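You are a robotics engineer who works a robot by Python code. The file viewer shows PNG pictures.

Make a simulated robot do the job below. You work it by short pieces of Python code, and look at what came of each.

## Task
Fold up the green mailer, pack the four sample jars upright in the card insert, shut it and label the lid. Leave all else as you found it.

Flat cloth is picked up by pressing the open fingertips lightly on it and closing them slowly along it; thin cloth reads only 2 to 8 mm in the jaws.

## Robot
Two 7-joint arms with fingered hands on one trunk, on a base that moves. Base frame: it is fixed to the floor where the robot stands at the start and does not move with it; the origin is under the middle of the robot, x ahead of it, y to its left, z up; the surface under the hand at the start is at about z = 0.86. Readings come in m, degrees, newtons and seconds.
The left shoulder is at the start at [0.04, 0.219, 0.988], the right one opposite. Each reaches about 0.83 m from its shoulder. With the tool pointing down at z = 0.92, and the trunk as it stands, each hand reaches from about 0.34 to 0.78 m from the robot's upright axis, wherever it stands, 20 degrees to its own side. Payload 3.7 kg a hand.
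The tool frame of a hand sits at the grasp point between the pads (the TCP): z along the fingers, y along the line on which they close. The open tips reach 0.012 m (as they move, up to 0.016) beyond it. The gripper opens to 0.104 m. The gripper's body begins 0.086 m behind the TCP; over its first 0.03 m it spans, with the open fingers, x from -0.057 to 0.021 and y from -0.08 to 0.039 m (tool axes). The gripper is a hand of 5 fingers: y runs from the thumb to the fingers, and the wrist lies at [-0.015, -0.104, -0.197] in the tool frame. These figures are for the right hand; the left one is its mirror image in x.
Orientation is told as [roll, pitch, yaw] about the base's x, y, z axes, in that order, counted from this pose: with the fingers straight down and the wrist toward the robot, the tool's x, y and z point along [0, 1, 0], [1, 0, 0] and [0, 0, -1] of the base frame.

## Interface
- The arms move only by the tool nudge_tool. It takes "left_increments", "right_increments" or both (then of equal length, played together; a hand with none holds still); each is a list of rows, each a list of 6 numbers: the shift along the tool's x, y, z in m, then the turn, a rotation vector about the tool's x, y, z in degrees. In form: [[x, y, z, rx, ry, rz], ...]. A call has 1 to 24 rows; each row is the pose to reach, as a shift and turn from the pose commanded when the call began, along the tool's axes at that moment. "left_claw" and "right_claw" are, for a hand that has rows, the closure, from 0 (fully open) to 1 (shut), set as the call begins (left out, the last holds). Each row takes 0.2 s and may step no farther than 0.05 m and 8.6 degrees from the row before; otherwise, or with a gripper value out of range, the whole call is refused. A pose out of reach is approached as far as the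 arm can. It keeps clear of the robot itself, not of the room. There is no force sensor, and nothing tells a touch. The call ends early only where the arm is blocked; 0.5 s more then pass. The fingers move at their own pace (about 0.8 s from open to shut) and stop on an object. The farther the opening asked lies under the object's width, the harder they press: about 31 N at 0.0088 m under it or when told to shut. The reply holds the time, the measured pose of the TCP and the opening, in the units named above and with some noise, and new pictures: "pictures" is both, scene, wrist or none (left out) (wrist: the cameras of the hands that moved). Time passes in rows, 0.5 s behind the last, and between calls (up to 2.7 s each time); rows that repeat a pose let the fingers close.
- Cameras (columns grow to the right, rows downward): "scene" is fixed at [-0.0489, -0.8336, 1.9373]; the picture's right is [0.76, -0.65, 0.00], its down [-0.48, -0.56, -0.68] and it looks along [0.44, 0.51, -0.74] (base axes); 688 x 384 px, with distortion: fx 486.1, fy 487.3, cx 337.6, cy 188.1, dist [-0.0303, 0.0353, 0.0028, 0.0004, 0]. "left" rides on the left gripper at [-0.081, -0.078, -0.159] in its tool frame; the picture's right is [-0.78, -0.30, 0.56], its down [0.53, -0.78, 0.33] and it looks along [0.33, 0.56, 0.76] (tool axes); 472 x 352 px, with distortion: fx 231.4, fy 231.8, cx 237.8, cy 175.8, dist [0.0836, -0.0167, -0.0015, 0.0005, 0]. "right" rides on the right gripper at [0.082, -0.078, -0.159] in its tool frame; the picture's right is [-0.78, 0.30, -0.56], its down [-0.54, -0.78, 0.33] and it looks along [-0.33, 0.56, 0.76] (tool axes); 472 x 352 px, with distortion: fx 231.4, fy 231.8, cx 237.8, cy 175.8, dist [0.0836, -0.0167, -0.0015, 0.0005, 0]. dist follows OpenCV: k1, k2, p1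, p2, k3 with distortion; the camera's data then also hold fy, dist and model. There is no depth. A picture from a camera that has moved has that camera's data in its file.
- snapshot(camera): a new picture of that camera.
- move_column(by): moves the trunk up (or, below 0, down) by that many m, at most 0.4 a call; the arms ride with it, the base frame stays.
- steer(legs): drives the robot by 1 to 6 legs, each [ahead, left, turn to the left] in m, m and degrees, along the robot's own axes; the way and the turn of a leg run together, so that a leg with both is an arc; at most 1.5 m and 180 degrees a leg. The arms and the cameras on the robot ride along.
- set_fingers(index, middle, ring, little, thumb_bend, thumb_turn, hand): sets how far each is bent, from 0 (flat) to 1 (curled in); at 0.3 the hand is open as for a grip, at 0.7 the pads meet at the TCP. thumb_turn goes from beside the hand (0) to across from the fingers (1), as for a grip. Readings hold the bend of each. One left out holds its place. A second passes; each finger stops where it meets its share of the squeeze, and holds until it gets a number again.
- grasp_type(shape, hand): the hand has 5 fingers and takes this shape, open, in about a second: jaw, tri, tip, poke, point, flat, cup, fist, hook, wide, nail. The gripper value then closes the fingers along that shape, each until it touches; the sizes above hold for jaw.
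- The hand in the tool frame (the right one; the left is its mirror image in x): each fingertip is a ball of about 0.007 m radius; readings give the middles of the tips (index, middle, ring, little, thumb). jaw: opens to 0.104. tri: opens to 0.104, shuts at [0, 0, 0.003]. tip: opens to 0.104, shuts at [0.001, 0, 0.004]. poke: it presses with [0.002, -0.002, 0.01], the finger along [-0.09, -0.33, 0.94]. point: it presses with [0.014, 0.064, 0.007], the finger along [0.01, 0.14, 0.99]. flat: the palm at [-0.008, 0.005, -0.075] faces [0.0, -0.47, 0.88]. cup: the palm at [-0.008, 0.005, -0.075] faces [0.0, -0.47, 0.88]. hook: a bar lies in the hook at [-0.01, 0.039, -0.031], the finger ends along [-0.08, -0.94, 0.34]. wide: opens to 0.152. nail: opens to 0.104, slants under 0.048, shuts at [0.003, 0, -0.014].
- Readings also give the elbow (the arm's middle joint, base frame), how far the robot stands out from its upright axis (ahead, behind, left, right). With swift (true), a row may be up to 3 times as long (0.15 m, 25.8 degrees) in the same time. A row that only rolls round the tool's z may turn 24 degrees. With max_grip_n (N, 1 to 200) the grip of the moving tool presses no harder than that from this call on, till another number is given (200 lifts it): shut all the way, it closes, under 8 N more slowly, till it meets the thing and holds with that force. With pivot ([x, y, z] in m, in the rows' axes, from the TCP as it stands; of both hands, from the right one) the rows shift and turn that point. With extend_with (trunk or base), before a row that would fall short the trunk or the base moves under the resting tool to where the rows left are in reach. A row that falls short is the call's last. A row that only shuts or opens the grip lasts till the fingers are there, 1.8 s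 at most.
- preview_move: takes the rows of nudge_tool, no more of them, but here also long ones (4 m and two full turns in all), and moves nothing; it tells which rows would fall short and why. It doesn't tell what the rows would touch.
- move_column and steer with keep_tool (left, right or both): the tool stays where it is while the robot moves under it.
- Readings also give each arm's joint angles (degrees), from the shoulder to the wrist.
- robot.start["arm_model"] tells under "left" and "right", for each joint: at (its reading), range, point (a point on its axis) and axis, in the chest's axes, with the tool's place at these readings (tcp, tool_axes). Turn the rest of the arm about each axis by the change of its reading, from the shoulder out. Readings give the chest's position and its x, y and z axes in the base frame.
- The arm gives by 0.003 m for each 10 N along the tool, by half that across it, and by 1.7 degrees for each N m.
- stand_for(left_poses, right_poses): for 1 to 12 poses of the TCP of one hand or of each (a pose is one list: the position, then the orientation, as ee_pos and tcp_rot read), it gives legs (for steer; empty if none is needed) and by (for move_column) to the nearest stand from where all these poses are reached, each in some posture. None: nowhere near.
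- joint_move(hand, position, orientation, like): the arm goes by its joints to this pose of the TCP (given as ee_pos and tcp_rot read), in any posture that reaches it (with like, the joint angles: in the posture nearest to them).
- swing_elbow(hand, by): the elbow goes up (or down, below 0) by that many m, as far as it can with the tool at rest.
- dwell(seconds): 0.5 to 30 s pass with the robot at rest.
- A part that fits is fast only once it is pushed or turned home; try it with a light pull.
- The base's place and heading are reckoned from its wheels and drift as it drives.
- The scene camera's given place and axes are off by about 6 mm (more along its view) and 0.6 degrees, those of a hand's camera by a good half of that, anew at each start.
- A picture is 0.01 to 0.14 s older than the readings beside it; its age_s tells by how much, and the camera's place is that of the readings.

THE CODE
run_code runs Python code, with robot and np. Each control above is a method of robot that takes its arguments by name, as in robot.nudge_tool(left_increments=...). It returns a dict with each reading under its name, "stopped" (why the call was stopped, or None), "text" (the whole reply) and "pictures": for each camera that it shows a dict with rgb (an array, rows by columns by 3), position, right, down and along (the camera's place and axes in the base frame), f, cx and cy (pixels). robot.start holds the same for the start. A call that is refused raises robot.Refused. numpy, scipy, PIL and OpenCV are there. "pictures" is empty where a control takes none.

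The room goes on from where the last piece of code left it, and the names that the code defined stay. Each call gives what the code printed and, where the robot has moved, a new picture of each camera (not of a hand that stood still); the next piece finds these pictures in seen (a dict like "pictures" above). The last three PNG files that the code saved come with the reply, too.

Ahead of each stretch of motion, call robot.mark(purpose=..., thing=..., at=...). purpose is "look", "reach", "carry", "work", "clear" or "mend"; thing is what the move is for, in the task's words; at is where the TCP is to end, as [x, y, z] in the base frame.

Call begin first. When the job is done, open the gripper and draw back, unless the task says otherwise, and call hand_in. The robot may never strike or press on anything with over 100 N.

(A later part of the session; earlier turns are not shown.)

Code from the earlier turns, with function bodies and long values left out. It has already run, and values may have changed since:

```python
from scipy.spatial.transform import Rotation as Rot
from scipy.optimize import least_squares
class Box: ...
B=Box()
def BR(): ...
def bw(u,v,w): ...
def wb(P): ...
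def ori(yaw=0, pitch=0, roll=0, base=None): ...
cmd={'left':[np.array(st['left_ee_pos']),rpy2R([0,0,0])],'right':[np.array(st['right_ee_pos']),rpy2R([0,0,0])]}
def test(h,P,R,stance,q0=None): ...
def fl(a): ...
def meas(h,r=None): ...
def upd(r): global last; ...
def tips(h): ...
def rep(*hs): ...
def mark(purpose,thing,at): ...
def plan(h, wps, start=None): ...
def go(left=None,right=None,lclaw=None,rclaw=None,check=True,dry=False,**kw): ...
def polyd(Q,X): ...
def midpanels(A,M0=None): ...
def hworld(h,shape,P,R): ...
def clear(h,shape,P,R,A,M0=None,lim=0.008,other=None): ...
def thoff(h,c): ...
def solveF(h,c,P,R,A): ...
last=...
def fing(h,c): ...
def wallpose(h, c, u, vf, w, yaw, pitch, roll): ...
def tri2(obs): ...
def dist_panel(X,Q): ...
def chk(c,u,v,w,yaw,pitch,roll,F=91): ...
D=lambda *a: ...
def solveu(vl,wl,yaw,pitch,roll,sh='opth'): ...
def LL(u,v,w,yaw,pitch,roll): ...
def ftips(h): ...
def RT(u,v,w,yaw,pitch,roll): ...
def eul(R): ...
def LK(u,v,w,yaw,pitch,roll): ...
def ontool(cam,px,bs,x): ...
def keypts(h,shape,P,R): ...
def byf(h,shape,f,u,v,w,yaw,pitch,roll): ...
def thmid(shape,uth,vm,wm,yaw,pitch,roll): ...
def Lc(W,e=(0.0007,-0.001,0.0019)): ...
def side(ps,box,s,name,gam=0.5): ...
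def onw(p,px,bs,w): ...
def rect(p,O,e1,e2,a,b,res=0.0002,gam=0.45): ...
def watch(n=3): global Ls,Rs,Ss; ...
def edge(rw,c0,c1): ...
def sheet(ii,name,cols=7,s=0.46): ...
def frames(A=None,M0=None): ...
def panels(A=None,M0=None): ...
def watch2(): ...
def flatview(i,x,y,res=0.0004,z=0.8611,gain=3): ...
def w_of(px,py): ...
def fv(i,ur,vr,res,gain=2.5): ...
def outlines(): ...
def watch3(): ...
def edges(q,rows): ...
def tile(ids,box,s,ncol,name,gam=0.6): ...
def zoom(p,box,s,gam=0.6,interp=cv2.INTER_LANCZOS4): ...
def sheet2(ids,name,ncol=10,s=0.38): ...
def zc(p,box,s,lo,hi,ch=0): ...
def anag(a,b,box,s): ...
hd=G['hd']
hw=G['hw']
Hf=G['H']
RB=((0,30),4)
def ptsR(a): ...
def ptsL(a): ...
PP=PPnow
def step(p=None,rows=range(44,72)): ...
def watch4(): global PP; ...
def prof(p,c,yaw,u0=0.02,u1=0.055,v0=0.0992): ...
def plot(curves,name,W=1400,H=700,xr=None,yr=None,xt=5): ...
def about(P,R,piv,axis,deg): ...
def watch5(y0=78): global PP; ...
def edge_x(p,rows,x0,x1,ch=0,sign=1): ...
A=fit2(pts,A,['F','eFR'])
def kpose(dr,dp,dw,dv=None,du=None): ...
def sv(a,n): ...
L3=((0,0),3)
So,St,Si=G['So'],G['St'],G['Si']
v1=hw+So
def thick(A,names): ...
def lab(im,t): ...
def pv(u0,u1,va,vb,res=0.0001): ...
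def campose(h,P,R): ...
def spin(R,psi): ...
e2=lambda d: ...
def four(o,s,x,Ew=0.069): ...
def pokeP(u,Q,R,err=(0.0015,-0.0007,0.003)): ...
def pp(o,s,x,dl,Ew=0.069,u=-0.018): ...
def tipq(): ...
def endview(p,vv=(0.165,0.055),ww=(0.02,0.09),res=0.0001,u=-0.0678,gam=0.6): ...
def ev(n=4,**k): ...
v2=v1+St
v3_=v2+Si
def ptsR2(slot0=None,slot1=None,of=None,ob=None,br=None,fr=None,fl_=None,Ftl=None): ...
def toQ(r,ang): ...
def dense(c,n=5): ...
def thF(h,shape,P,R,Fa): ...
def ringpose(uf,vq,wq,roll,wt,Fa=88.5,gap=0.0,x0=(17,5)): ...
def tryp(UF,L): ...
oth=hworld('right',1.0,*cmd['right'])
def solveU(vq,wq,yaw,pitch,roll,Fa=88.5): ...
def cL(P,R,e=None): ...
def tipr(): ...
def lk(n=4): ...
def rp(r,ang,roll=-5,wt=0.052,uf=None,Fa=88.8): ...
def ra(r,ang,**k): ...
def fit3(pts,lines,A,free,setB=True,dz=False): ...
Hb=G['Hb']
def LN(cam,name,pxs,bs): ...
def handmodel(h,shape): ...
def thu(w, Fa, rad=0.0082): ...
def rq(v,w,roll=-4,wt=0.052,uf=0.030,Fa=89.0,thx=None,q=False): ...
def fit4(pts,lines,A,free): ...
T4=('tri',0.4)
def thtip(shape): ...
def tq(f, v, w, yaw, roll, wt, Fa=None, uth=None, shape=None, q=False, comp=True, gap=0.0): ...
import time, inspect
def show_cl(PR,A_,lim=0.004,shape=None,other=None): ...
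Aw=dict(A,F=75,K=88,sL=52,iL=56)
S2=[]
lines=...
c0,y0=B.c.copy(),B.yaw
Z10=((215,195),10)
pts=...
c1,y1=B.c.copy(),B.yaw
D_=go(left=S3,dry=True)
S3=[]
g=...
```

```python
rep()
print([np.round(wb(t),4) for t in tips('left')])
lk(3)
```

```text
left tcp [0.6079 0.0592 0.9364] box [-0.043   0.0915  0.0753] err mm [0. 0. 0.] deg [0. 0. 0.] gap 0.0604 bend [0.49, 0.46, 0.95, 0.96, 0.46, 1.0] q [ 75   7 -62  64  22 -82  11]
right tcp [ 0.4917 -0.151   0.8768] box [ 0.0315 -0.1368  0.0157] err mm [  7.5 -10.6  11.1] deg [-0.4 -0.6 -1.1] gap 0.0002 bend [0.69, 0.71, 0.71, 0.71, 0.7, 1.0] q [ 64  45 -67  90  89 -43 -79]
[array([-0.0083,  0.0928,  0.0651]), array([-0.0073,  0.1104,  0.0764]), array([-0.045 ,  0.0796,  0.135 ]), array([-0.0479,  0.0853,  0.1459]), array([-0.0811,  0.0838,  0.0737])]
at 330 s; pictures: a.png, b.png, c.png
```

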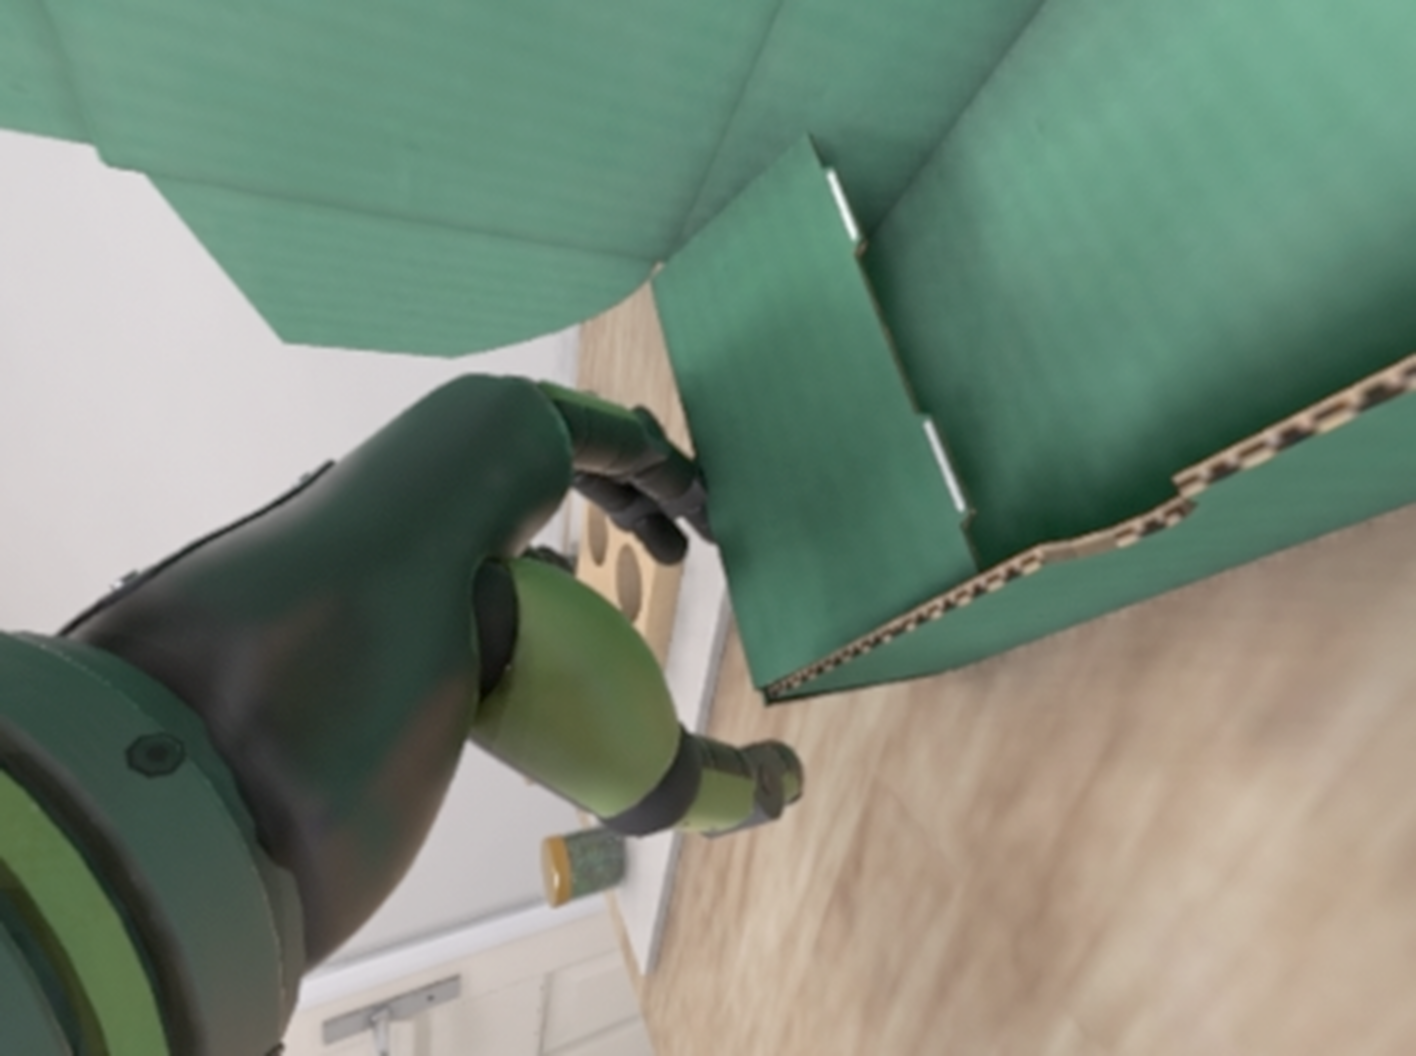

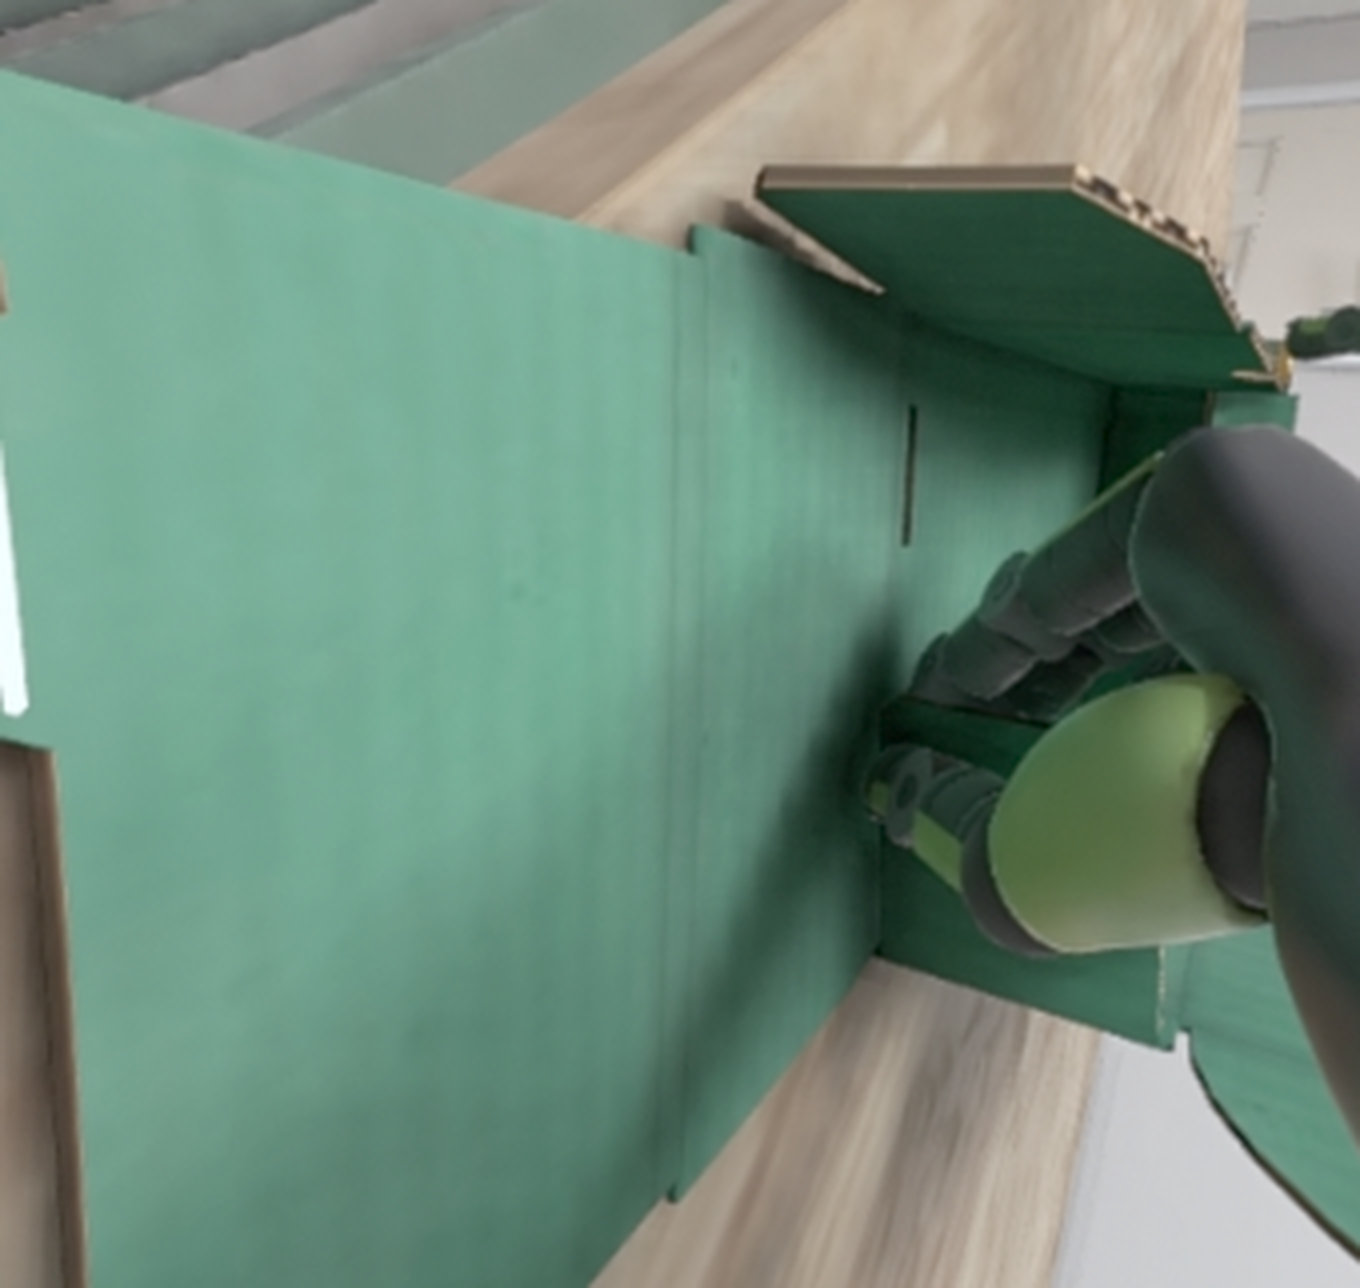

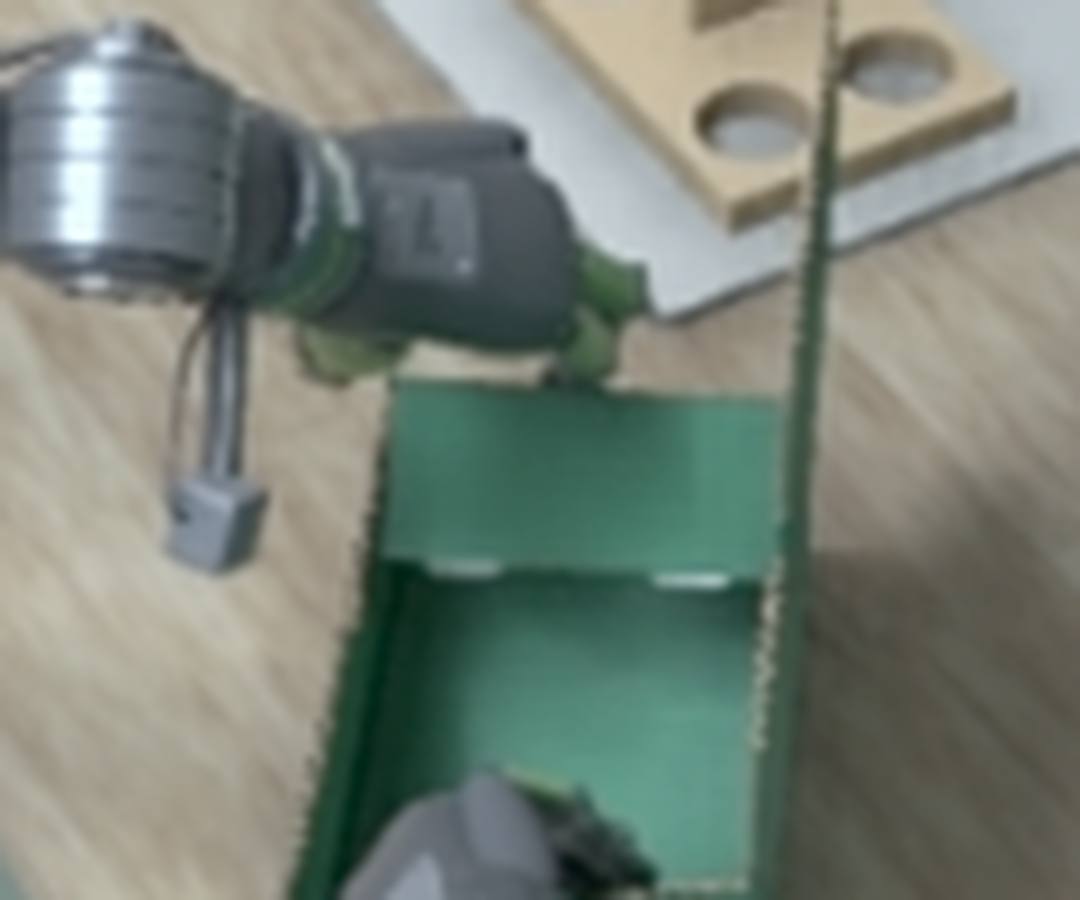

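```python
sv(zoom(PP['left'],(205,30,345,245),6,0.6),'a.png')
sv(zoom(PP['right'],(150,50,340,310),6,0.55),'b.png')
```

```text
at 330 s; pictures: a.png, b.png
```

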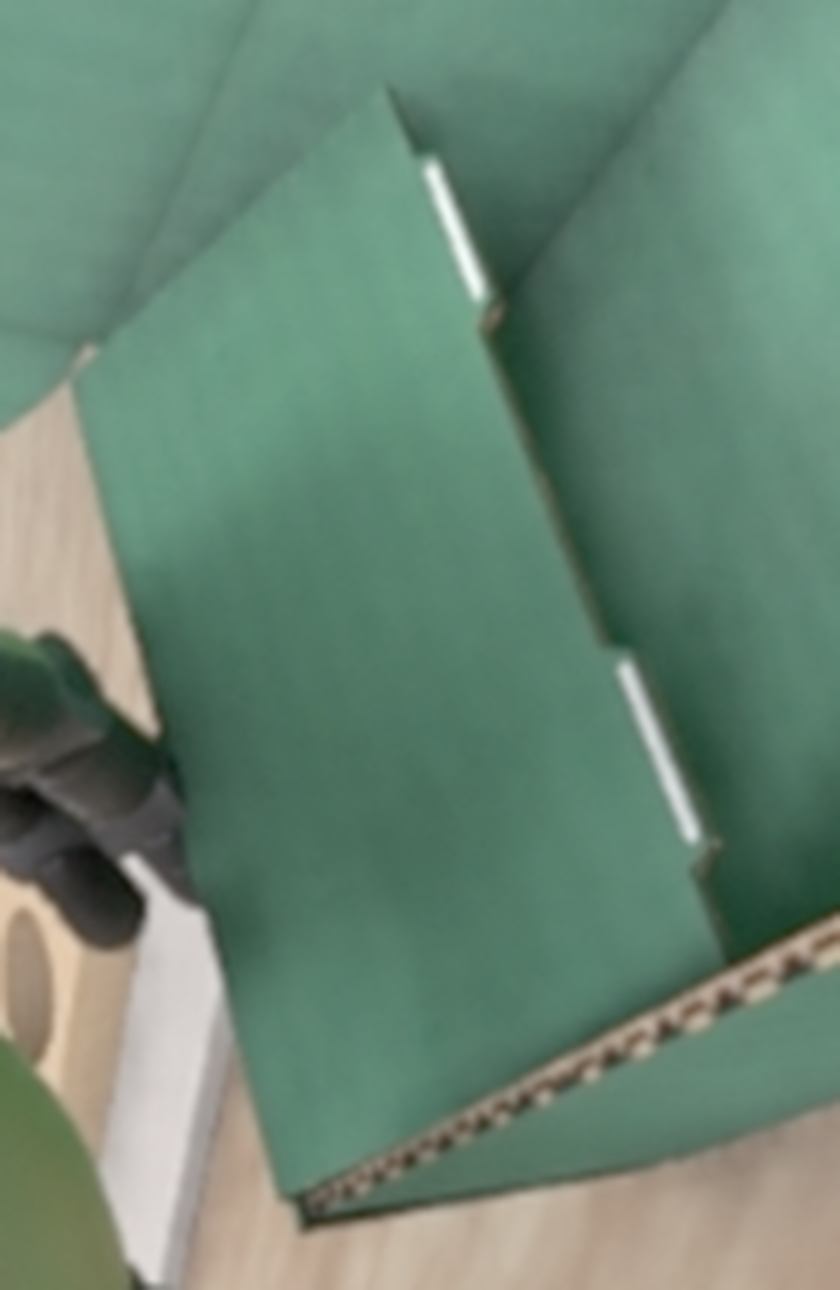

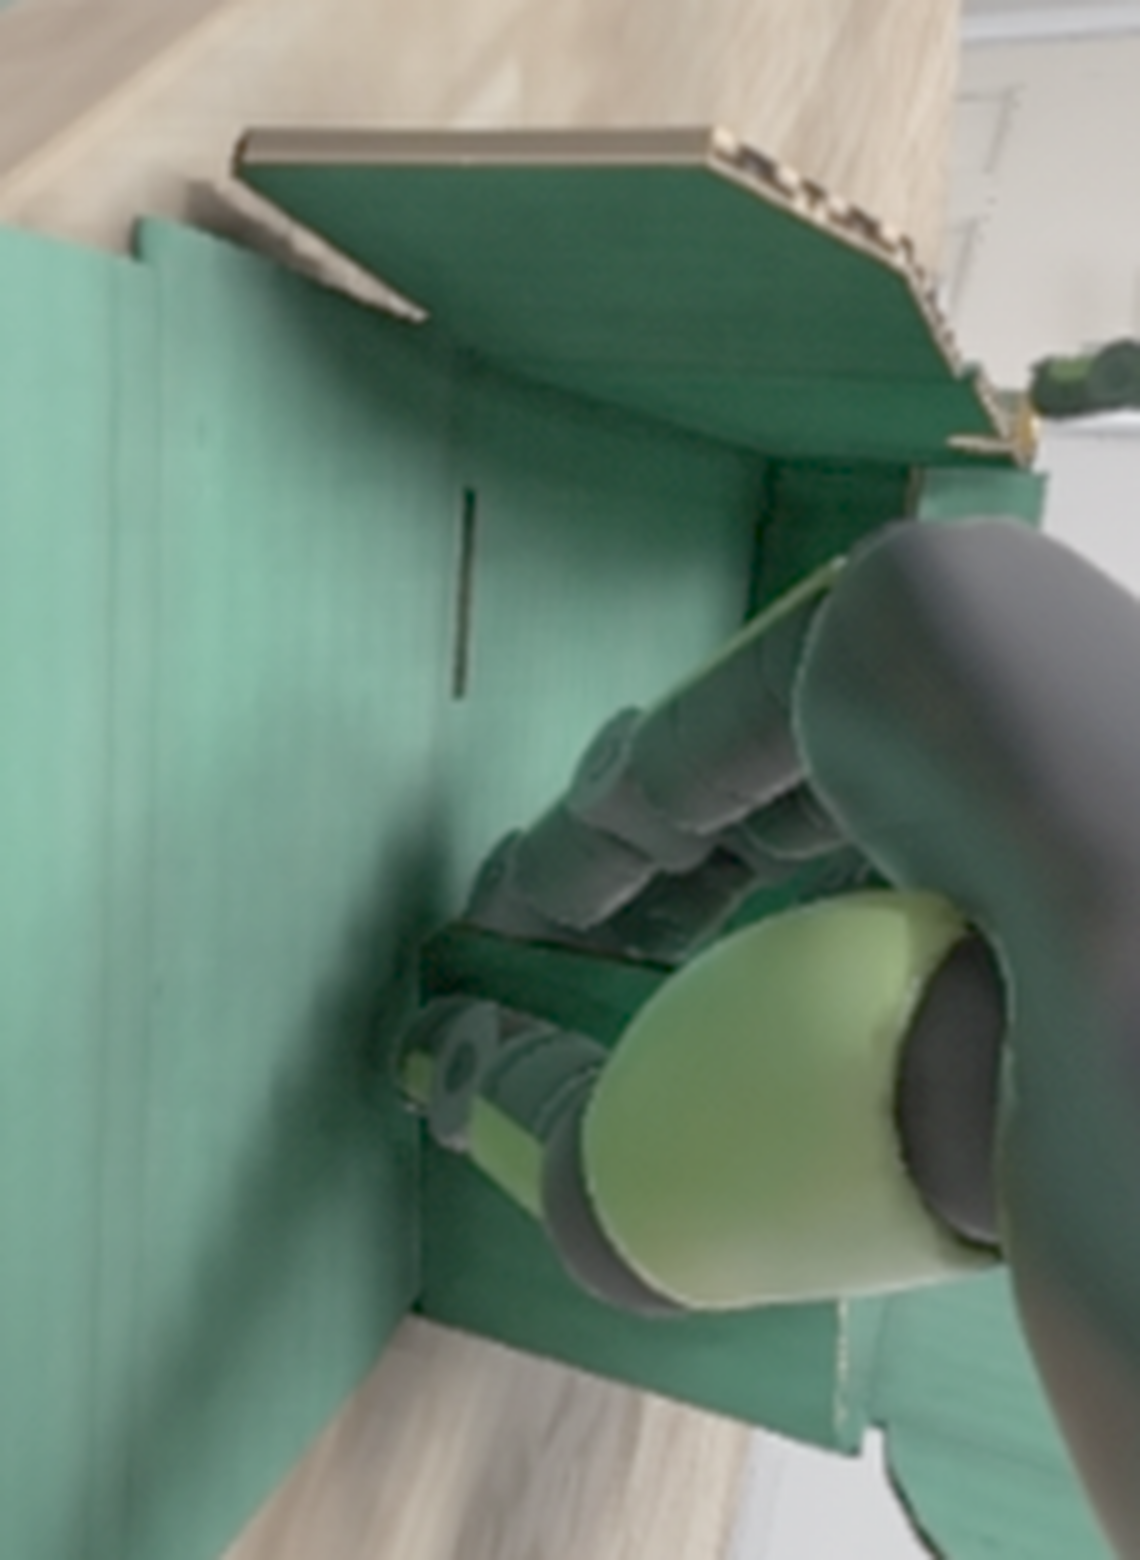

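```python
ZL=((205,30),6); ZR=((150,50),6)
ptsR=[('right','base',-0.053,-0.1010,0,(469,490),ZR),('right','base',-0.023,-0.1010,0,(458,696),ZR),
      ('right','oR',-0.0722,-hw-So,0,(147,218),ZR),('right','oR',0.0722,-hw-So,0,(678,1200),RB),
      ('right','base',0.0722,-hw,0,(415,1310),ZR),('right','base',-hd+0.0015,0.1035,0,(772,455),ZR),
      ('right','K',hd+Hb,-0.1037,0,(857,1452),ZR)]
ptsL=[('left','iL',0.0652,v3_,-0.003,(385,88),ZL),('left','iL',0.0678,v2,-0.003,(75,380),ZL),('left','iL',-0.0678,v2,-0.003,(282,1198),ZL),
      ('left','F',-hd-Hf,0.1037,-0.0015,(312,1203),ZL),('left','F',-hd-Hf,-0.011,-0.0015,(1180,482),L3),('left','F',-hd-Hf,0.011,-0.0015,(1042,552),L3),
      ('left','lid',hd+Hb,0.0965,0,(115,342),ZL),('left','iL',-0.053,v3_,-0.003,(695,872),ZL),('left','iL',0.023,v3_,-0.003,(480,330),ZL)]
lines=[LN('left','Kbot',[(900,205),(1035,10)],L3),LN('left','Ktop',[(700,200),(778,8)],L3),LN('left','Ftop',[(900,630),(1400,370)],L3),LN('left','Fbot_out',[(1000,655),(1400,507)],L3)]
c0,y0=B.c.copy(),B.yaw
A0=dict(A,oL=90,F=90,sL=60,iL=60)
A2=fit4(ptsR,[],A0,['K']); print(B.c-c0); B.c,B.yaw=c0.copy(),y0
A2=fit4(ptsL,lines,A0,['F','K','oL','sL','iL']); cL_,yL_=B.c.copy(),B.yaw; B.c,B.yaw=c0.copy(),y0; print(wb(cL_))
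A2=fit4(ptsL+ptsR,lines,A0,['F','K','oL','sL','iL']); cB_,yB_=B.c.copy(),B.yaw; B.c,B.yaw=c0.copy(),y0; print(wb(cB_))
```

```text
d [-10.2 -23. ] 1.06 dz -1.0 {'K': 86.6} res [1.1 0.2 0.6 0.7 3.2 0.7 0.8] [] B [ 0.5601 -0.0577  0.8601] -45.94
[-0.01020018 -0.02304258  0.        ]
d [ -9.2 -18.2] 0.77 dz 0.9 {'F': 91.5, 'K': 88.2, 'oL': 91.5, 'sL': 44.1, 'iL': 66.4} res [0.6 0.9 0.8 1.5 0.4 0.9 2.4 1.7 0.3] [-0.6  1.2 -1.4 -0.1 -1.4  0.5 -0.4 -0.4] B [ 0.5611 -0.0529  0.862 ] -46.23
[ 0.00707485 -0.01916295  0.        ]
d [ -6.6 -18.9] 1.2 dz -2.1 {'F': 90.0, 'K': 85.2, 'oL': 95.1, 'sL': -0.0, 'iL': 107.4} res [0.4 0.9 2.8 4.1 1.4 3.4 1.2 0.7 0.4 2.  1.9 5.1 9.1 1.1 1.  2.9] [ 0.   1.5 -1.3 -0.3 -0.6  0.4 -1.6 -2.8] B [ 0.5637 -0.0535  0.859 ] -45.8
[ 0.00930778 -0.01770159  0.        ]
at 330 s; pictures: none, as the robot has not moved
```

```python
B.c,B.yaw=cL_.copy(),yL_
for h in ('left','right'):
    r=robot.preview_move(**{h+'_increments':[[0,0,0,0,0,0]]}); print(r['text'][:600])
    print('meas tips',np.round(tips(h),4).tolist())
    P,R=cmd[h]; print('cmd tips',np.round(np.array(last[h+'_fingertips'])@R.T+P,4).tolist())
print([np.round(wb(t),4) for t in tips('left')])
print(r.keys())
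```

```text
every row is in reach
left fingertips at the last pose, as now bent (base frame): [[0.623, 0.031, 0.916], [0.637, 0.041, 0.927], [0.591, 0.048, 0.988], [0.594, 0.053, 0.999], [0.569, 0.079, 0.928]]
meas tips [[0.6325, 0.0347, 0.9262], [0.6461, 0.046, 0.9375], [0.5978, 0.0526, 0.9961], [0.6, 0.0586, 1.007], [0.5763, 0.0818, 0.9348]]
cmd tips [[0.6325, 0.0347, 0.9262], [0.6461, 0.046, 0.9375], [0.5978, 0.0526, 0.9961], [0.6, 0.0586, 1.007], [0.5763, 0.0818, 0.9348]]
every row is in reach
right fingertips at the last pose, as now bent (base frame): [[0.493, -0.14, 0.868], [0.503, -0.144, 0.879], [0.514, -0.146, 0.892], [0.518, -0.144, 0.912], [0.492, -0.152, 0.87]]
meas tips [[0.4911, -0.144, 0.8702], [0.5007, -0.148, 0.883], [0.5118, -0.1495, 0.895], [0.5164, -0.148, 0.9145], [0.4896, -0.1561, 0.8726]]
cmd tips [[0.4936, -0.1313, 0.8592], [0.5034, -0.1352, 0.872], [0.5145, -0.1366, 0.8839], [0.5191, -0.1353, 0.9034], [0.4924, -0.1433, 0.8615]]
[array([-0.0139,  0.1121,  0.0651]), array([-0.0126,  0.1297,  0.0764]), array([-0.0508,  0.0994,  0.135 ]), array([-0.0536,  0.1052,  0.1459]), array([-0.0868,  0.1041,  0.0737])]
dict_keys(['stopped', 'text', 'every row is in reach', 'right fingertips at the last pose, as now bent (base frame)', 'pictures'])
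at 330 s; pictures: scene
```

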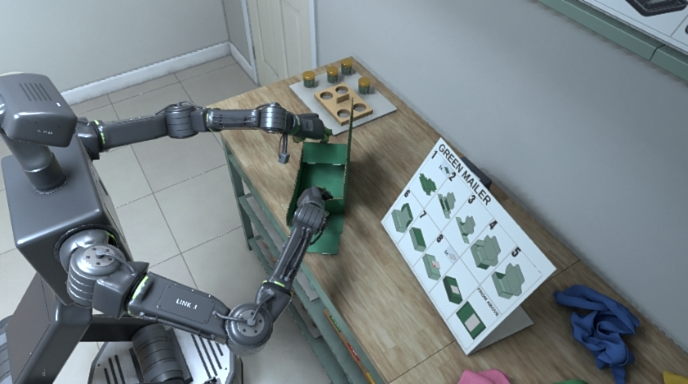

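```python
for h in ('left','right'):
    p=robot.snapshot(camera=h)['pictures'][h]
    print(h,np.round(p['position'],4),np.round(p['along'],4))
    P,R=meas(h)
    off=np.array([-0.081,-0.078,-0.159]) if h=='left' else np.array([0.082,-0.078,-0.159])
    print('  from last reading',np.round(P+R@off,4), np.round(R@np.array([0.33 if h=='left' else -0.33,0.56,0.76]),3))
```

```text
left [ 0.4579 -0.0299  1.0218] [ 0.8415  0.2978 -0.4507]
  from last reading [ 0.4593 -0.0318  1.0234] [ 0.841  0.294 -0.454]
right [ 0.3216 -0.2202  0.941 ] [ 0.7864  0.5106 -0.3476]
  from last reading [ 0.3205 -0.2197  0.9405] [ 0.782  0.517 -0.348]
at 330 s; pictures: none, as the robot has not moved
```

```python
P,R=S2[-1]
T=np.array([[-0.0082, 0.0556, 0.0042], [0.0095, 0.0526, 0.0047], [0.0252, -0.0071, -0.053], [0.0362, -0.0089, -0.061], [-0.0066, -0.06, 0.0017]])
print(np.round(T@R.T+P,4))
for h in ('left','right'):
    r=robot.preview_move(**{h+'_increments':[[0,0,0,0,0,0]]})
    X=np.array(r[h+' fingertips at the last pose, as now bent (base frame)']); T=np.array(last[h+'_fingertips'])
    # axes from long shifts
    ax=[]
    for i in range(3):
        d=[0]*6; d[i]=0.1 if i!=2 else -0.1
        r2=robot.preview_move(**{h+'_increments':[d]}); k=h+' fingertips at the last pose, as now bent (base frame)'
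        print(r2['text'][:60].replace('\n',' '))
        if k in r2: ax.append((np.array(r2[k])-X).mean(0)/d[i])
    Rc,_=Rot.align_vectors(X-X.mean(0),T-T.mean(0)); Pc=X.mean(0)-Rc.apply(T.mean(0))
    P,R=meas(h)
    print(h,'cmd-meas box mm',np.round(BR().T@(Pc-P)*1000,1),'deg',np.round(BR().T@Rot.from_matrix(Rc.as_matrix()@R.T).as_rotvec(degrees=True),1))
    print(np.round(np.array(ax).T,3)); print(np.round(R,3))
```

```text
[[0.6673 0.0476 0.9198]
 [0.6719 0.0644 0.9154]
 [0.6244 0.1155 0.963 ]
 [0.6274 0.1278 0.9684]
 [0.5628 0.0964 0.9117]]
every row is in reach left fingertips at the last pose, as n
left hand would fall short: row 1 (row 1: the arm is stretch
every row is in reach left fingertips at the last pose, as n
left cmd-meas box mm [-3.2 -8.5 -8.5] deg [-0.3  2.6 -1.9]
[[ 0.506  0.82   0.272]
 [ 0.658 -0.568  0.498]
 [ 0.566 -0.07  -0.824]]
[[ 0.459  0.84   0.288]
 [ 0.683 -0.541  0.49 ]
 [ 0.568 -0.028 -0.823]]
every row is in reach right fingertips at the last pose, as 
every row is in reach right fingertips at the last pose, as 
every row is in reach right fingertips at the last pose, as 
right cmd-meas box mm [-1.4  4.3 -2.9] deg [0.5 0.2 0.3]
[[-0.74   0.046  0.67 ]
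 [ 0.03   1.    -0.038]
 [-0.67  -0.008 -0.74 ]]
[[-0.74   0.051  0.67 ]
 [ 0.029  0.999 -0.043]
 [-0.672 -0.012 -0.741]]
at 330 s; pictures: scene
```

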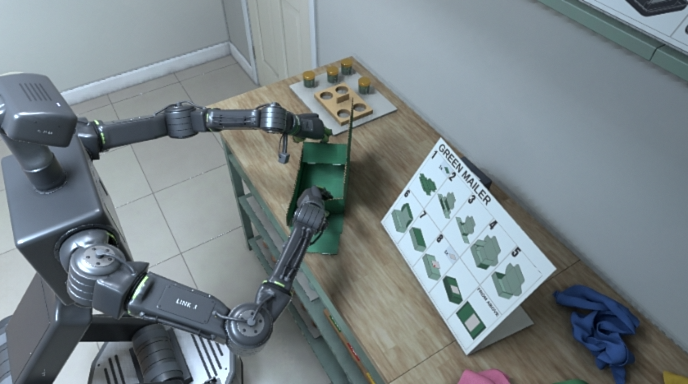

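```python
def truecmd(h,n=14,setit=True):
    rng=np.random.default_rng(1); T=np.array(last[h+'_fingertips']); k=h+' fingertips at the last pose, as now bent (base frame)'; obs=[]
    for i in range(n*2):
        d=np.r_[rng.uniform(-0.06,0.06,2),rng.uniform(-0.1,0.0),0,0,0]
        r=robot.preview_move(**{h+'_increments':[fl(d)]})
        if k in r and r['text'].startswith('every'): obs.append((d[:3],np.array(r[k])))
        if len(obs)>=n: break
    P,R=meas(h)
    def rs(x):
        R2=Rot.from_rotvec(x[3:]).as_matrix()@R
        return np.concatenate([((T+d)@R2.T+P+x[:3]-X).ravel() for d,X in obs])*1000
    s_=least_squares(rs,np.zeros(6)); P2=P+s_.x[:3]; R2=Rot.from_rotvec(s_.x[3:]).as_matrix()@R
    print(h,len(obs),'rms',round(float(np.sqrt(np.mean(s_.fun**2))),2),'true-meas mm',np.round(BR().T@s_.x[:3]*1000,1),'deg',np.round(np.degrees(BR().T@s_.x[3:]),2),'true-mine mm',np.round(BR().T@(P2-cmd[h][0])*1000,1))
    if setit: cmd[h]=[P2,R2]
    return P2,R2
oldR=[cmd['right'][0].copy(),cmd['right'][1].copy()]
truecmd('left'); truecmd('right'); rep()
```

```text
left 14 rms 0.36 true-meas mm [-3.2 -8.5 -8.4] deg [-0.71  2.35 -1.8 ] true-mine mm [-3.2 -8.5 -8.4]
right 14 rms 0.46 true-meas mm [-1.5  4.2 -2.9] deg [0.1  0.09 0.25] true-mine mm [ 5.8 -6.5  8.2]
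left tcp [0.6079 0.0592 0.9364] box [-0.0486  0.1114  0.0753] err mm [3.2 8.5 8.4] deg [ 0.7 -2.3  1.8] gap 0.0604 bend [0.49, 0.46, 0.95, 0.96, 0.46, 1.0] q [ 75   7 -62  64  22 -82  11]
right tcp [ 0.4917 -0.151   0.8768] box [ 0.0229 -0.118   0.0157] err mm [ 1.5 -4.2  2.9] deg [-0.1 -0.1 -0.3] gap 0.0002 bend [0.69, 0.71, 0.71, 0.71, 0.7, 1.0] q [ 64  45 -67  90  89 -43 -79]
at 330 s; pictures: scene
```

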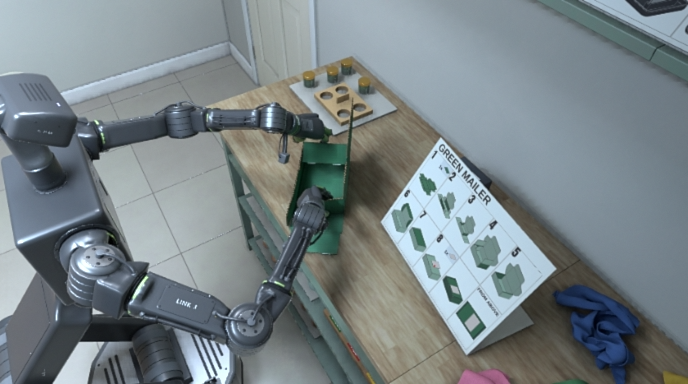

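```python
hm=handmodel('left',T4)
for k,v in hm.items(): print(k,np.round(v[::max(1,len(v)//4)],3).tolist(),np.round(v[-1],3).tolist())
print(robot.start['arm_model']['left'] if 'left' in robot.start['arm_model'] else '')
```

```text
thumb [[-0.004, -0.022, -0.095, 0.016], [-0.003, -0.028, -0.07, 0.017], [-0.001, -0.038, -0.046, 0.011], [-0.0, -0.04, -0.015, 0.009]] [-0.0, -0.039, 0.003, 0.007]
index [[-0.007, 0.033, -0.068, 0.01], [-0.007, 0.041, -0.041, 0.009], [-0.007, 0.042, -0.022, 0.008], [-0.008, 0.04, -0.006, 0.008]] [-0.008, 0.038, 0.004, 0.007]
middle [[0.011, 0.034, -0.071, 0.01], [0.01, 0.041, -0.042, 0.009], [0.01, 0.042, -0.022, 0.008], [0.009, 0.04, -0.006, 0.008]] [0.009, 0.038, 0.004, 0.007]
ring [[0.029, 0.033, -0.075, 0.01], [0.028, 0.032, -0.045, 0.01], [0.026, 0.017, -0.034, 0.01], [0.026, -0.0, -0.04, 0.009]] [0.025, -0.007, -0.053, 0.007]
little [[0.046, 0.03, -0.078, 0.01], [0.044, 0.027, -0.054, 0.009], [0.041, 0.014, -0.045, 0.009], [0.038, -0.003, -0.05, 0.008]] [0.036, -0.011, -0.061, 0.007]
palm [[-0.007, 0.029, -0.076, 0.016], [0.01, 0.029, -0.076, 0.016], [0.026, 0.029, -0.076, 0.016], [0.042, 0.029, -0.076, 0.016], [-0.0, -0.055, -0.115, 0.018]] [0.03, -0.055, -0.115, 0.018]
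wrist [[0.015, -0.065, -0.145, 0.036], [0.015, -0.104, -0.197, 0.05]] [0.015, -0.104, -0.197, 0.05]
cam [[-0.086, -0.085, -0.168, 0.022]] [-0.086, -0.085, -0.168, 0.022]
{'at': [106.9, 54.24, -50.2, 105.32, 84.16, -115.22, 45.69], 'range': [[-66.0, 170.0], [-23.0, 147.0], [-147.0, 147.0], [2.0, 144.0], [-164.0, 164.0], [-115.0, 115.0], [-172.0, 172.0]], 'point': [[0.0384, 0.15, 0.0007], [0.0384, 0.2185, 0.0008], [0.0916, 0.2957, 0.0171], [0.2239, 0.4669, 0.071], [0.26, 0.4194, 0.146], [0.3091, 0.2905, 0.2895], [0.3423, 0.2905, 0.2457]], 'axis': [[0.0, -1.0, -0.0007], [-0.2922, -0.0006, 0.9563], [-0.5589, -0.8114, -0.1713], [0.7213, -0.3737, -0.5832], [-0.2469, 0.6479, -0.7206], [-0.5704, -0.6984, -0.4324], [-0.6035, -0.0008, 0.7973]], 'slides': [False, False, False, False, False, False, False], 'tcp': [0.414, 0.2756, 0.0925], 'tool_axes': [[-0.0002, 1.0, 0.0008], [1.0, 0.0002, 0.0022], [0.0022, 0.0008, -1.0]]}
at 330 s; pictures: none, as the robot has not moved
```

```python
st=(last['robot x, y, heading'][0],last['robot x, y, heading'][1],last['robot x, y, heading'][2],1.118)
try:
    for pitch in (-15,0,15):
        for roll in (-15,0,15):
            o=[];q=np.array(last['left_joint angles'],float)
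            for yaw in (30,40,50,60,70,80,90):
                q,e,mg,el=test('left',bw(0,0.10,0.035),ori(yaw,pitch,roll),st,q); o.append((yaw,round(float(mg)),np.round(e,3) if np.isscalar(e) else np.round(np.max(e),3)))
            print(pitch,roll,o,np.round(q))
except Exception as ex: print(ex)
```

```text
-15 -15 [(30, 4, np.float64(0.024)), (40, 0, np.float64(0.016)), (50, 0, np.float64(0.009)), (60, 6, np.float64(0.001)), (70, 11, np.float64(0.0)), (80, 9, np.float64(0.0)), (90, 7, np.float64(0.002))] [ 87. -12. -68.   9.  48. -72.  84.]
-15 0 [(30, 4, np.float64(0.03)), (40, 4, np.float64(0.029)), (50, 4, np.float64(0.03)), (60, 4, np.float64(0.032)), (70, 4, np.float64(0.036)), (80, 4, np.float64(0.041)), (90, 4, np.float64(0.046))] [ 88. -15. -72.   6.  49. -81.  76.]
-15 15 [(30, 4, np.float64(0.036)), (40, 4, np.float64(0.043)), (50, 4, np.float64(0.052)), (60, 4, np.float64(0.06)), (70, 4, np.float64(0.069)), (80, 4, np.float64(0.078)), (90, 4, np.float64(0.087))] [ 88. -16. -69.   6.  41. -90.  68.]
0 -15 [(30, 29, np.float64(0.0)), (40, 31, np.float64(0.0)), (50, 31, np.float64(0.0)), (60, 29, np.float64(0.0)), (70, 27, np.float64(0.0)), (80, 22, np.float64(0.0)), (90, 16, np.float64(0.0))] [ 82.  -7. -74.  30.  34. -79.  98.]
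0 0 [(30, 24, np.float64(0.0)), (40, 23, np.float64(0.0)), (50, 20, np.float64(0.0)), (60, 15, np.float64(0.0)), (70, 0, np.float64(0.006)), (80, 0, np.float64(0.02)), (90, 0, np.float64(0.035))] [ 87. -21. -73.   2.  34. -79.  81.]
0 15 [(30, 17, np.float64(0.0)), (40, 9, np.float64(0.0)), (50, 9, np.float64(0.013)), (60, 8, np.float64(0.029)), (70, 8, np.float64(0.045)), (80, 7, np.float64(0.062)), (90, 7, np.float64(0.079))] [ 84. -16. -71.  16.  27. -96.  77.]
15 -15 [(30, 36, np.float64(0.0)), (40, 36, np.float64(0.0)), (50, 34, np.float64(0.0)), (60, 31, np.float64(0.0)), (70, 27, np.float64(0.0)), (80, 22, np.float64(0.0)), (90, 14, np.float64(0.0))] [ 76.  -9. -69.  36.  10. -84. 101.]
15 0 [(30, 33, np.float64(0.0)), (40, 31, np.float64(0.0)), (50, 28, np.float64(0.0)), (60, 23, np.float64(0.0)), (70, 16, np.float64(0.0)), (80, 3, np.float64(0.009)), (90, 6, np.float64(0.043))] [ 81. -17. -72.  16.  15. -86.  91.]
15 15 [(30, 28, np.float64(0.0)), (40, 23, np.float64(0.0)), (50, 16, np.float64(0.0)), (60, 1, np.float64(0.001)), (70, 0, np.float64(0.037)), (80, 0, np.float64(0.064)), (90, 0, np.float64(0.088))] [ 83. -23. -71.   2.  13. -90.  81.]
at 330 s; pictures: none, as the robot has not moved
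```

```python
for c in (0,0.3,0.5,0.7,0.85):
    hm=handmodel('left',('tri',c)); print(c,np.round(hm['thumb'][[8,11,13,15]],4).tolist(),np.round(hm['index'][[0,4,8,11]],4).tolist())
def wallA(phi,o=91,Fa=89,K=88):
    t=180+phi-o; s=(t-2)/2 if t>130 else 44+(t-110)*(20/20); return dict(A,oL=o,sL=s,iL=t-s,F=Fa,K=K,eFL=89,eKL=89)
def pinchopt(tri,phi,yaw,rho=0.048,uth=None,wix=None,roll=None,x0=None,q=False,vix=0.1165,push=0.0):
    A_=wallA(phi); Fr=frames(A_); pn=midpanels(A_); Mi=Fr['iL']; Mi_inv=np.linalg.inv(Mi)
    def build(x):
        c=float(np.clip(x[5],0,0.95)); R=ori(yaw,x[3],x[4]); P=bw(*x[:3]); sh=('tri',c) if tri else c
        return P,R,sh,hworld('left',sh,P,R)
    def rs(x):
        P,R,sh,W=build(x); th=(Mi_inv@np.r_[W['thumb'][-1,:3],1])[:3]; ix=wb(W['index'][-1,:3]); tb=wb(W['thumb'][-1,:3])
        o=[(th[2]+0.003+0.0075-push)*3000,(th[1]-v2-rho)*1000,(ix[1]-vix)*3000,(tb[0]-uth)*300,(ix[2]-wix)*100,(x[4]-roll)*0.1,max(0,-3-x[3])*0.5 if yaw>40 else 0]
        for k,v in W.items():
            vv=v[:-3] if k in('thumb','index') else v
            if k in ('index','middle') or (not tri and k in('ring','little')): lim=0.0
            else: lim=0.004
            for n in ('oL','sL','iL','F','K','lid','fL','base'):
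                d=(polyd(pn[n],vv[:,:3])-vv[:,3]-0.0015).min(); o.append(min(0,d-(lim if n in('oL','sL','iL') else 0.006))*1000)
        return o
    if x0 is None:
        x0=np.array([uth+0.01,0.095,0.05,5,roll,0.5])
    s_=least_squares(rs,x0,x_scale=[.001,.001,.001,1,1,.01],diff_step=None,max_nfev=60)
    P,R,sh,W=build(s_.x)
    if not q:
        qq,e,mg,el=test('left',P,R,st,np.array([80,0,-65,40,30,-80,50.]))
        print('phi',phi,'yaw',yaw,'pitch %.1f roll %.1f claw %.2f'%tuple(s_.x[3:6]),'cost %.1f'%s_.cost,'th',np.round(wb(W['thumb'][-1,:3]),4),'ix',np.round(wb(W['index'][-1,:3]),4),'mg',round(float(mg)),round(float(e),3))
        print('     ',[c for c in clear('left',sh,P,R,A_,lim=0.005)])
    return P,R,sh,s_.x
t0=time.time()
for yaw in (35,45,55):
    pinchopt(True,90,yaw,0.048,-0.015,0.035,-8,x0=np.array([-0.0,0.103,0.025,8,-8,0.65]))
for yaw in (60,75):
    pinchopt(False,90,yaw,0.048,0.0,0.03,-10,x0=np.array([0.0,0.103,0.025,8,-8,0.75]))
print(time.time()-t0)
```

```text
0 [[-0.001, -0.046, -0.0465, 0.011], [-0.0002, -0.0543, -0.0227, 0.0095], [-0.0, -0.058, -0.0089, 0.0084], [-0.0, -0.06, 0.003, 0.0072]] [[-0.007, 0.033, -0.068, 0.0105], [-0.0068, 0.052, -0.0344, 0.009], [-0.0076, 0.058, -0.0117, 0.008], [-0.0082, 0.059, 0.004, 0.0072]]
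0.3 [[-0.001, -0.04, -0.0463, 0.011], [-0.0002, -0.0433, -0.0226, 0.0095], [-0.0, -0.0443, -0.0088, 0.0084], [-0.0, -0.0441, 0.003, 0.0072]] [[-0.007, 0.033, -0.068, 0.0105], [-0.0068, 0.0457, -0.0331, 0.009], [-0.0076, 0.0454, -0.0113, 0.008], [-0.0082, 0.0431, 0.004, 0.0072]]
0.5 [[-0.001, -0.036, -0.0461, 0.011], [-0.0002, -0.036, -0.0225, 0.0095], [-0.0, -0.0352, -0.0087, 0.0084], [-0.0, -0.0335, 0.003, 0.0072]] [[-0.007, 0.033, -0.068, 0.0105], [-0.0068, 0.0415, -0.0322, 0.009], [-0.0076, 0.037, -0.011, 0.008], [-0.0082, 0.0325, 0.004, 0.0072]]
0.7 [[-0.001, -0.032, -0.0459, 0.011], [-0.0002, -0.0287, -0.0224, 0.0095], [-0.0, -0.026, -0.0087, 0.0084], [-0.0, -0.0229, 0.003, 0.0072]] [[-0.007, 0.033, -0.068, 0.0105], [-0.0068, 0.0373, -0.0314, 0.009], [-0.0076, 0.0286, -0.0106, 0.008], [-0.0082, 0.0219, 0.004, 0.0072]]
0.85 [[-0.001, -0.029, -0.0457, 0.011], [-0.0002, -0.0232, -0.0223, 0.0095], [-0.0, -0.0192, -0.0086, 0.0084], [-0.0, -0.015, 0.003, 0.0072]] [[-0.007, 0.033, -0.068, 0.0105], [-0.0068, 0.0342, -0.0307, 0.009], [-0.0076, 0.0223, -0.0104, 0.008], [-0.0082, 0.014, 0.004, 0.0072]]
phi 90 yaw 35 pitch 19.0 roll -1.4 claw 0.56 cost 0.6 th [-0.015   0.0908  0.0187] ix [0.036  0.1165 0.0373] mg 35 0.0
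      [(0, 'thumb15', 'iL'), (1, 'index11', 'oL'), (1, 'index5', 'sL'), (3, 'index6', 'eKL'), (4, 'ring10', 'oL'), (4, 'ring10', 'sL')]
phi 90 yaw 45 pitch 11.2 roll -6.2 claw 0.69 cost 1.1 th [-0.015   0.0908  0.0188] ix [0.0224 0.1165 0.0275] mg 32 0.0
      [(0, 'thumb15', 'iL'), (1, 'index11', 'oL'), (3, 'index11', 'eKL'), (4, 'ring11', 'oL'), (4, 'ring11', 'sL'), (5, 'thumb7', 'sL')]
phi 90 yaw 55 pitch 0.3 roll -3.5 claw 0.77 cost 2.8 th [-0.015   0.0908  0.019 ] ix [0.0131 0.1165 0.0187] mg 23 0.0
      [(0, 'index11', 'oL'), (0, 'thumb15', 'iL'), (3, 'index11', 'eKL'), (4, 'ring11', 'oL'), (4, 'ring11', 'sL'), (4, 'thumb7', 'sL')]
phi 90 yaw 60 pitch 19.0 roll -10.0 claw 0.79 cost 0.0 th [0.     0.0909 0.0185] ix [0.0218 0.1165 0.03  ] mg 29 0.0
      [(0, 'thumb15', 'iL'), (1, 'index11', 'oL'), (3, 'index11', 'eKL')]
phi 90 yaw 75 pitch 22.1 roll -10.0 claw 0.84 cost 0.0 th [-0.      0.0909  0.0185] ix [0.0132 0.1165 0.03  ] mg 21 0.0
      [(0, 'thumb15', 'iL'), (1, 'index11', 'oL'), (3, 'index11', 'eKL')]
14.484729766845703
at 330 s; pictures: none, as the robot has not moved
```

```python
EL=np.zeros(3)
Pm,Rm=meas('left'); print(eul(Rm))
y_,p_,r_=eul(Rm)
Wa=[(Pm+D(0,-0.004,-0.002),Rm,1)]
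for k,(v,w) in zip((0.33,0.66,1.0),((0.109,0.0625),(0.109,0.061),(0.1085,0.060))):
    Wa.append(byf('left',T4,'index',-0.009,v,w,y_+(8-y_)*k,p_+(-3-p_)*k,r_+(-10-r_)*k))
for P,R,*_ in Wa: print(keypts('left',T4,P,R))
Pr,Rr_=meas('right'); PRd=Pr+D(0,0.0025,-0.010); Rr=cmd['right'][1]
n=len(plan('left',Wa))
mark('mend','left side wall of the green mailer',Wa[-1][0])
go(left=Wa,right=[(PRd,Rr,2),(PRd,Rr,n-2)])
print([np.round(wb(t),4) for t in tips('left')])
r=upd(robot.grasp_type(shape='jaw',hand='left')); rep()
print([np.round(wb(t),4) for t in tips('left')])
lk(3)
```

```text
[13.4 -1.6 34.6]
{'th': [-0.0867, 0.1, 0.0719], 'ix': [-0.011, 0.1117, 0.0643], 'mid': [-0.014, 0.1254, 0.0739], 'rpip': [-0.0178, 0.1171, 0.1166], 'rdip': [-0.045, 0.1104, 0.116]}
{'th': [-0.0853, 0.1008, 0.069], 'ix': [-0.009, 0.109, 0.0625], 'mid': [-0.012, 0.1247, 0.0683], 'rpip': [-0.0179, 0.1274, 0.1114], 'rdip': [-0.0453, 0.1212, 0.1111]}
{'th': [-0.0857, 0.1039, 0.0661], 'ix': [-0.009, 0.109, 0.061], 'mid': [-0.0118, 0.1257, 0.0625], 'rpip': [-0.0193, 0.1392, 0.1033], 'rdip': [-0.0467, 0.1336, 0.1034]}
{'th': [-0.0859, 0.106, 0.0636], 'ix': [-0.009, 0.1085, 0.06], 'mid': [-0.0115, 0.1251, 0.0571], 'rpip': [-0.0198, 0.1488, 0.0926], 'rdip': [-0.0474, 0.1438, 0.0933]}
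left tcp [0.6118 0.0617 0.9275] box [-0.0477  0.1159  0.0664] err mm [-0.2  3.9  1.9] deg [ 0.5 -0.5  0.6] gap 0.0625 bend [0.46, 0.46, 0.95, 0.96, 0.46, 1.0] q [ 74   9 -38  43  54 -75  -5]
right tcp [ 0.4917 -0.1498  0.8775] box [ 0.022  -0.1171  0.0164] err mm [-0.9 -1.7 10.7] deg [ 0.5 -0.3 -0.2] gap 0.0002 bend [0.69, 0.72, 0.71, 0.71, 0.7, 1.0] q [ 64  45 -67  89  90 -42 -80]
[array([-0.0089,  0.1124,  0.0623]), array([-0.0104,  0.13  ,  0.0597]), array([-0.0571,  0.1484,  0.117 ]), array([-0.0605,  0.1601,  0.1205]), array([-0.086 ,  0.1095,  0.0648])]
left tcp [0.6104 0.0567 0.9247] box [-0.045   0.1114  0.0636] err mm [ 2.5 -0.5 -0.9] deg [ 0.1 -0.2 -0.1] gap 0.0964 bend [0.33, 0.3, 0.35, 0.4, 0.33, 0.98] q [ 74   8 -38  42  55 -75  -6]
right tcp [ 0.4919 -0.1508  0.8774] box [ 0.0229 -0.1177  0.0163] err mm [-0.  -2.2 10.6] deg [ 0.8 -0.3 -0.2] gap 0.0002 bend [0.69, 0.72, 0.71, 0.71, 0.7, 1.0] q [ 64  45 -67  89  90 -42 -80]
[array([0.009 , 0.1136, 0.0584]), array([0.0115, 0.1291, 0.055 ]), array([0.0031, 0.1453, 0.0557]), array([-0.0037,  0.1645,  0.069 ]), array([-0.1045,  0.1031,  0.0647])]
at 333 s; pictures: scene, left, a.png, b.png, c.png
```

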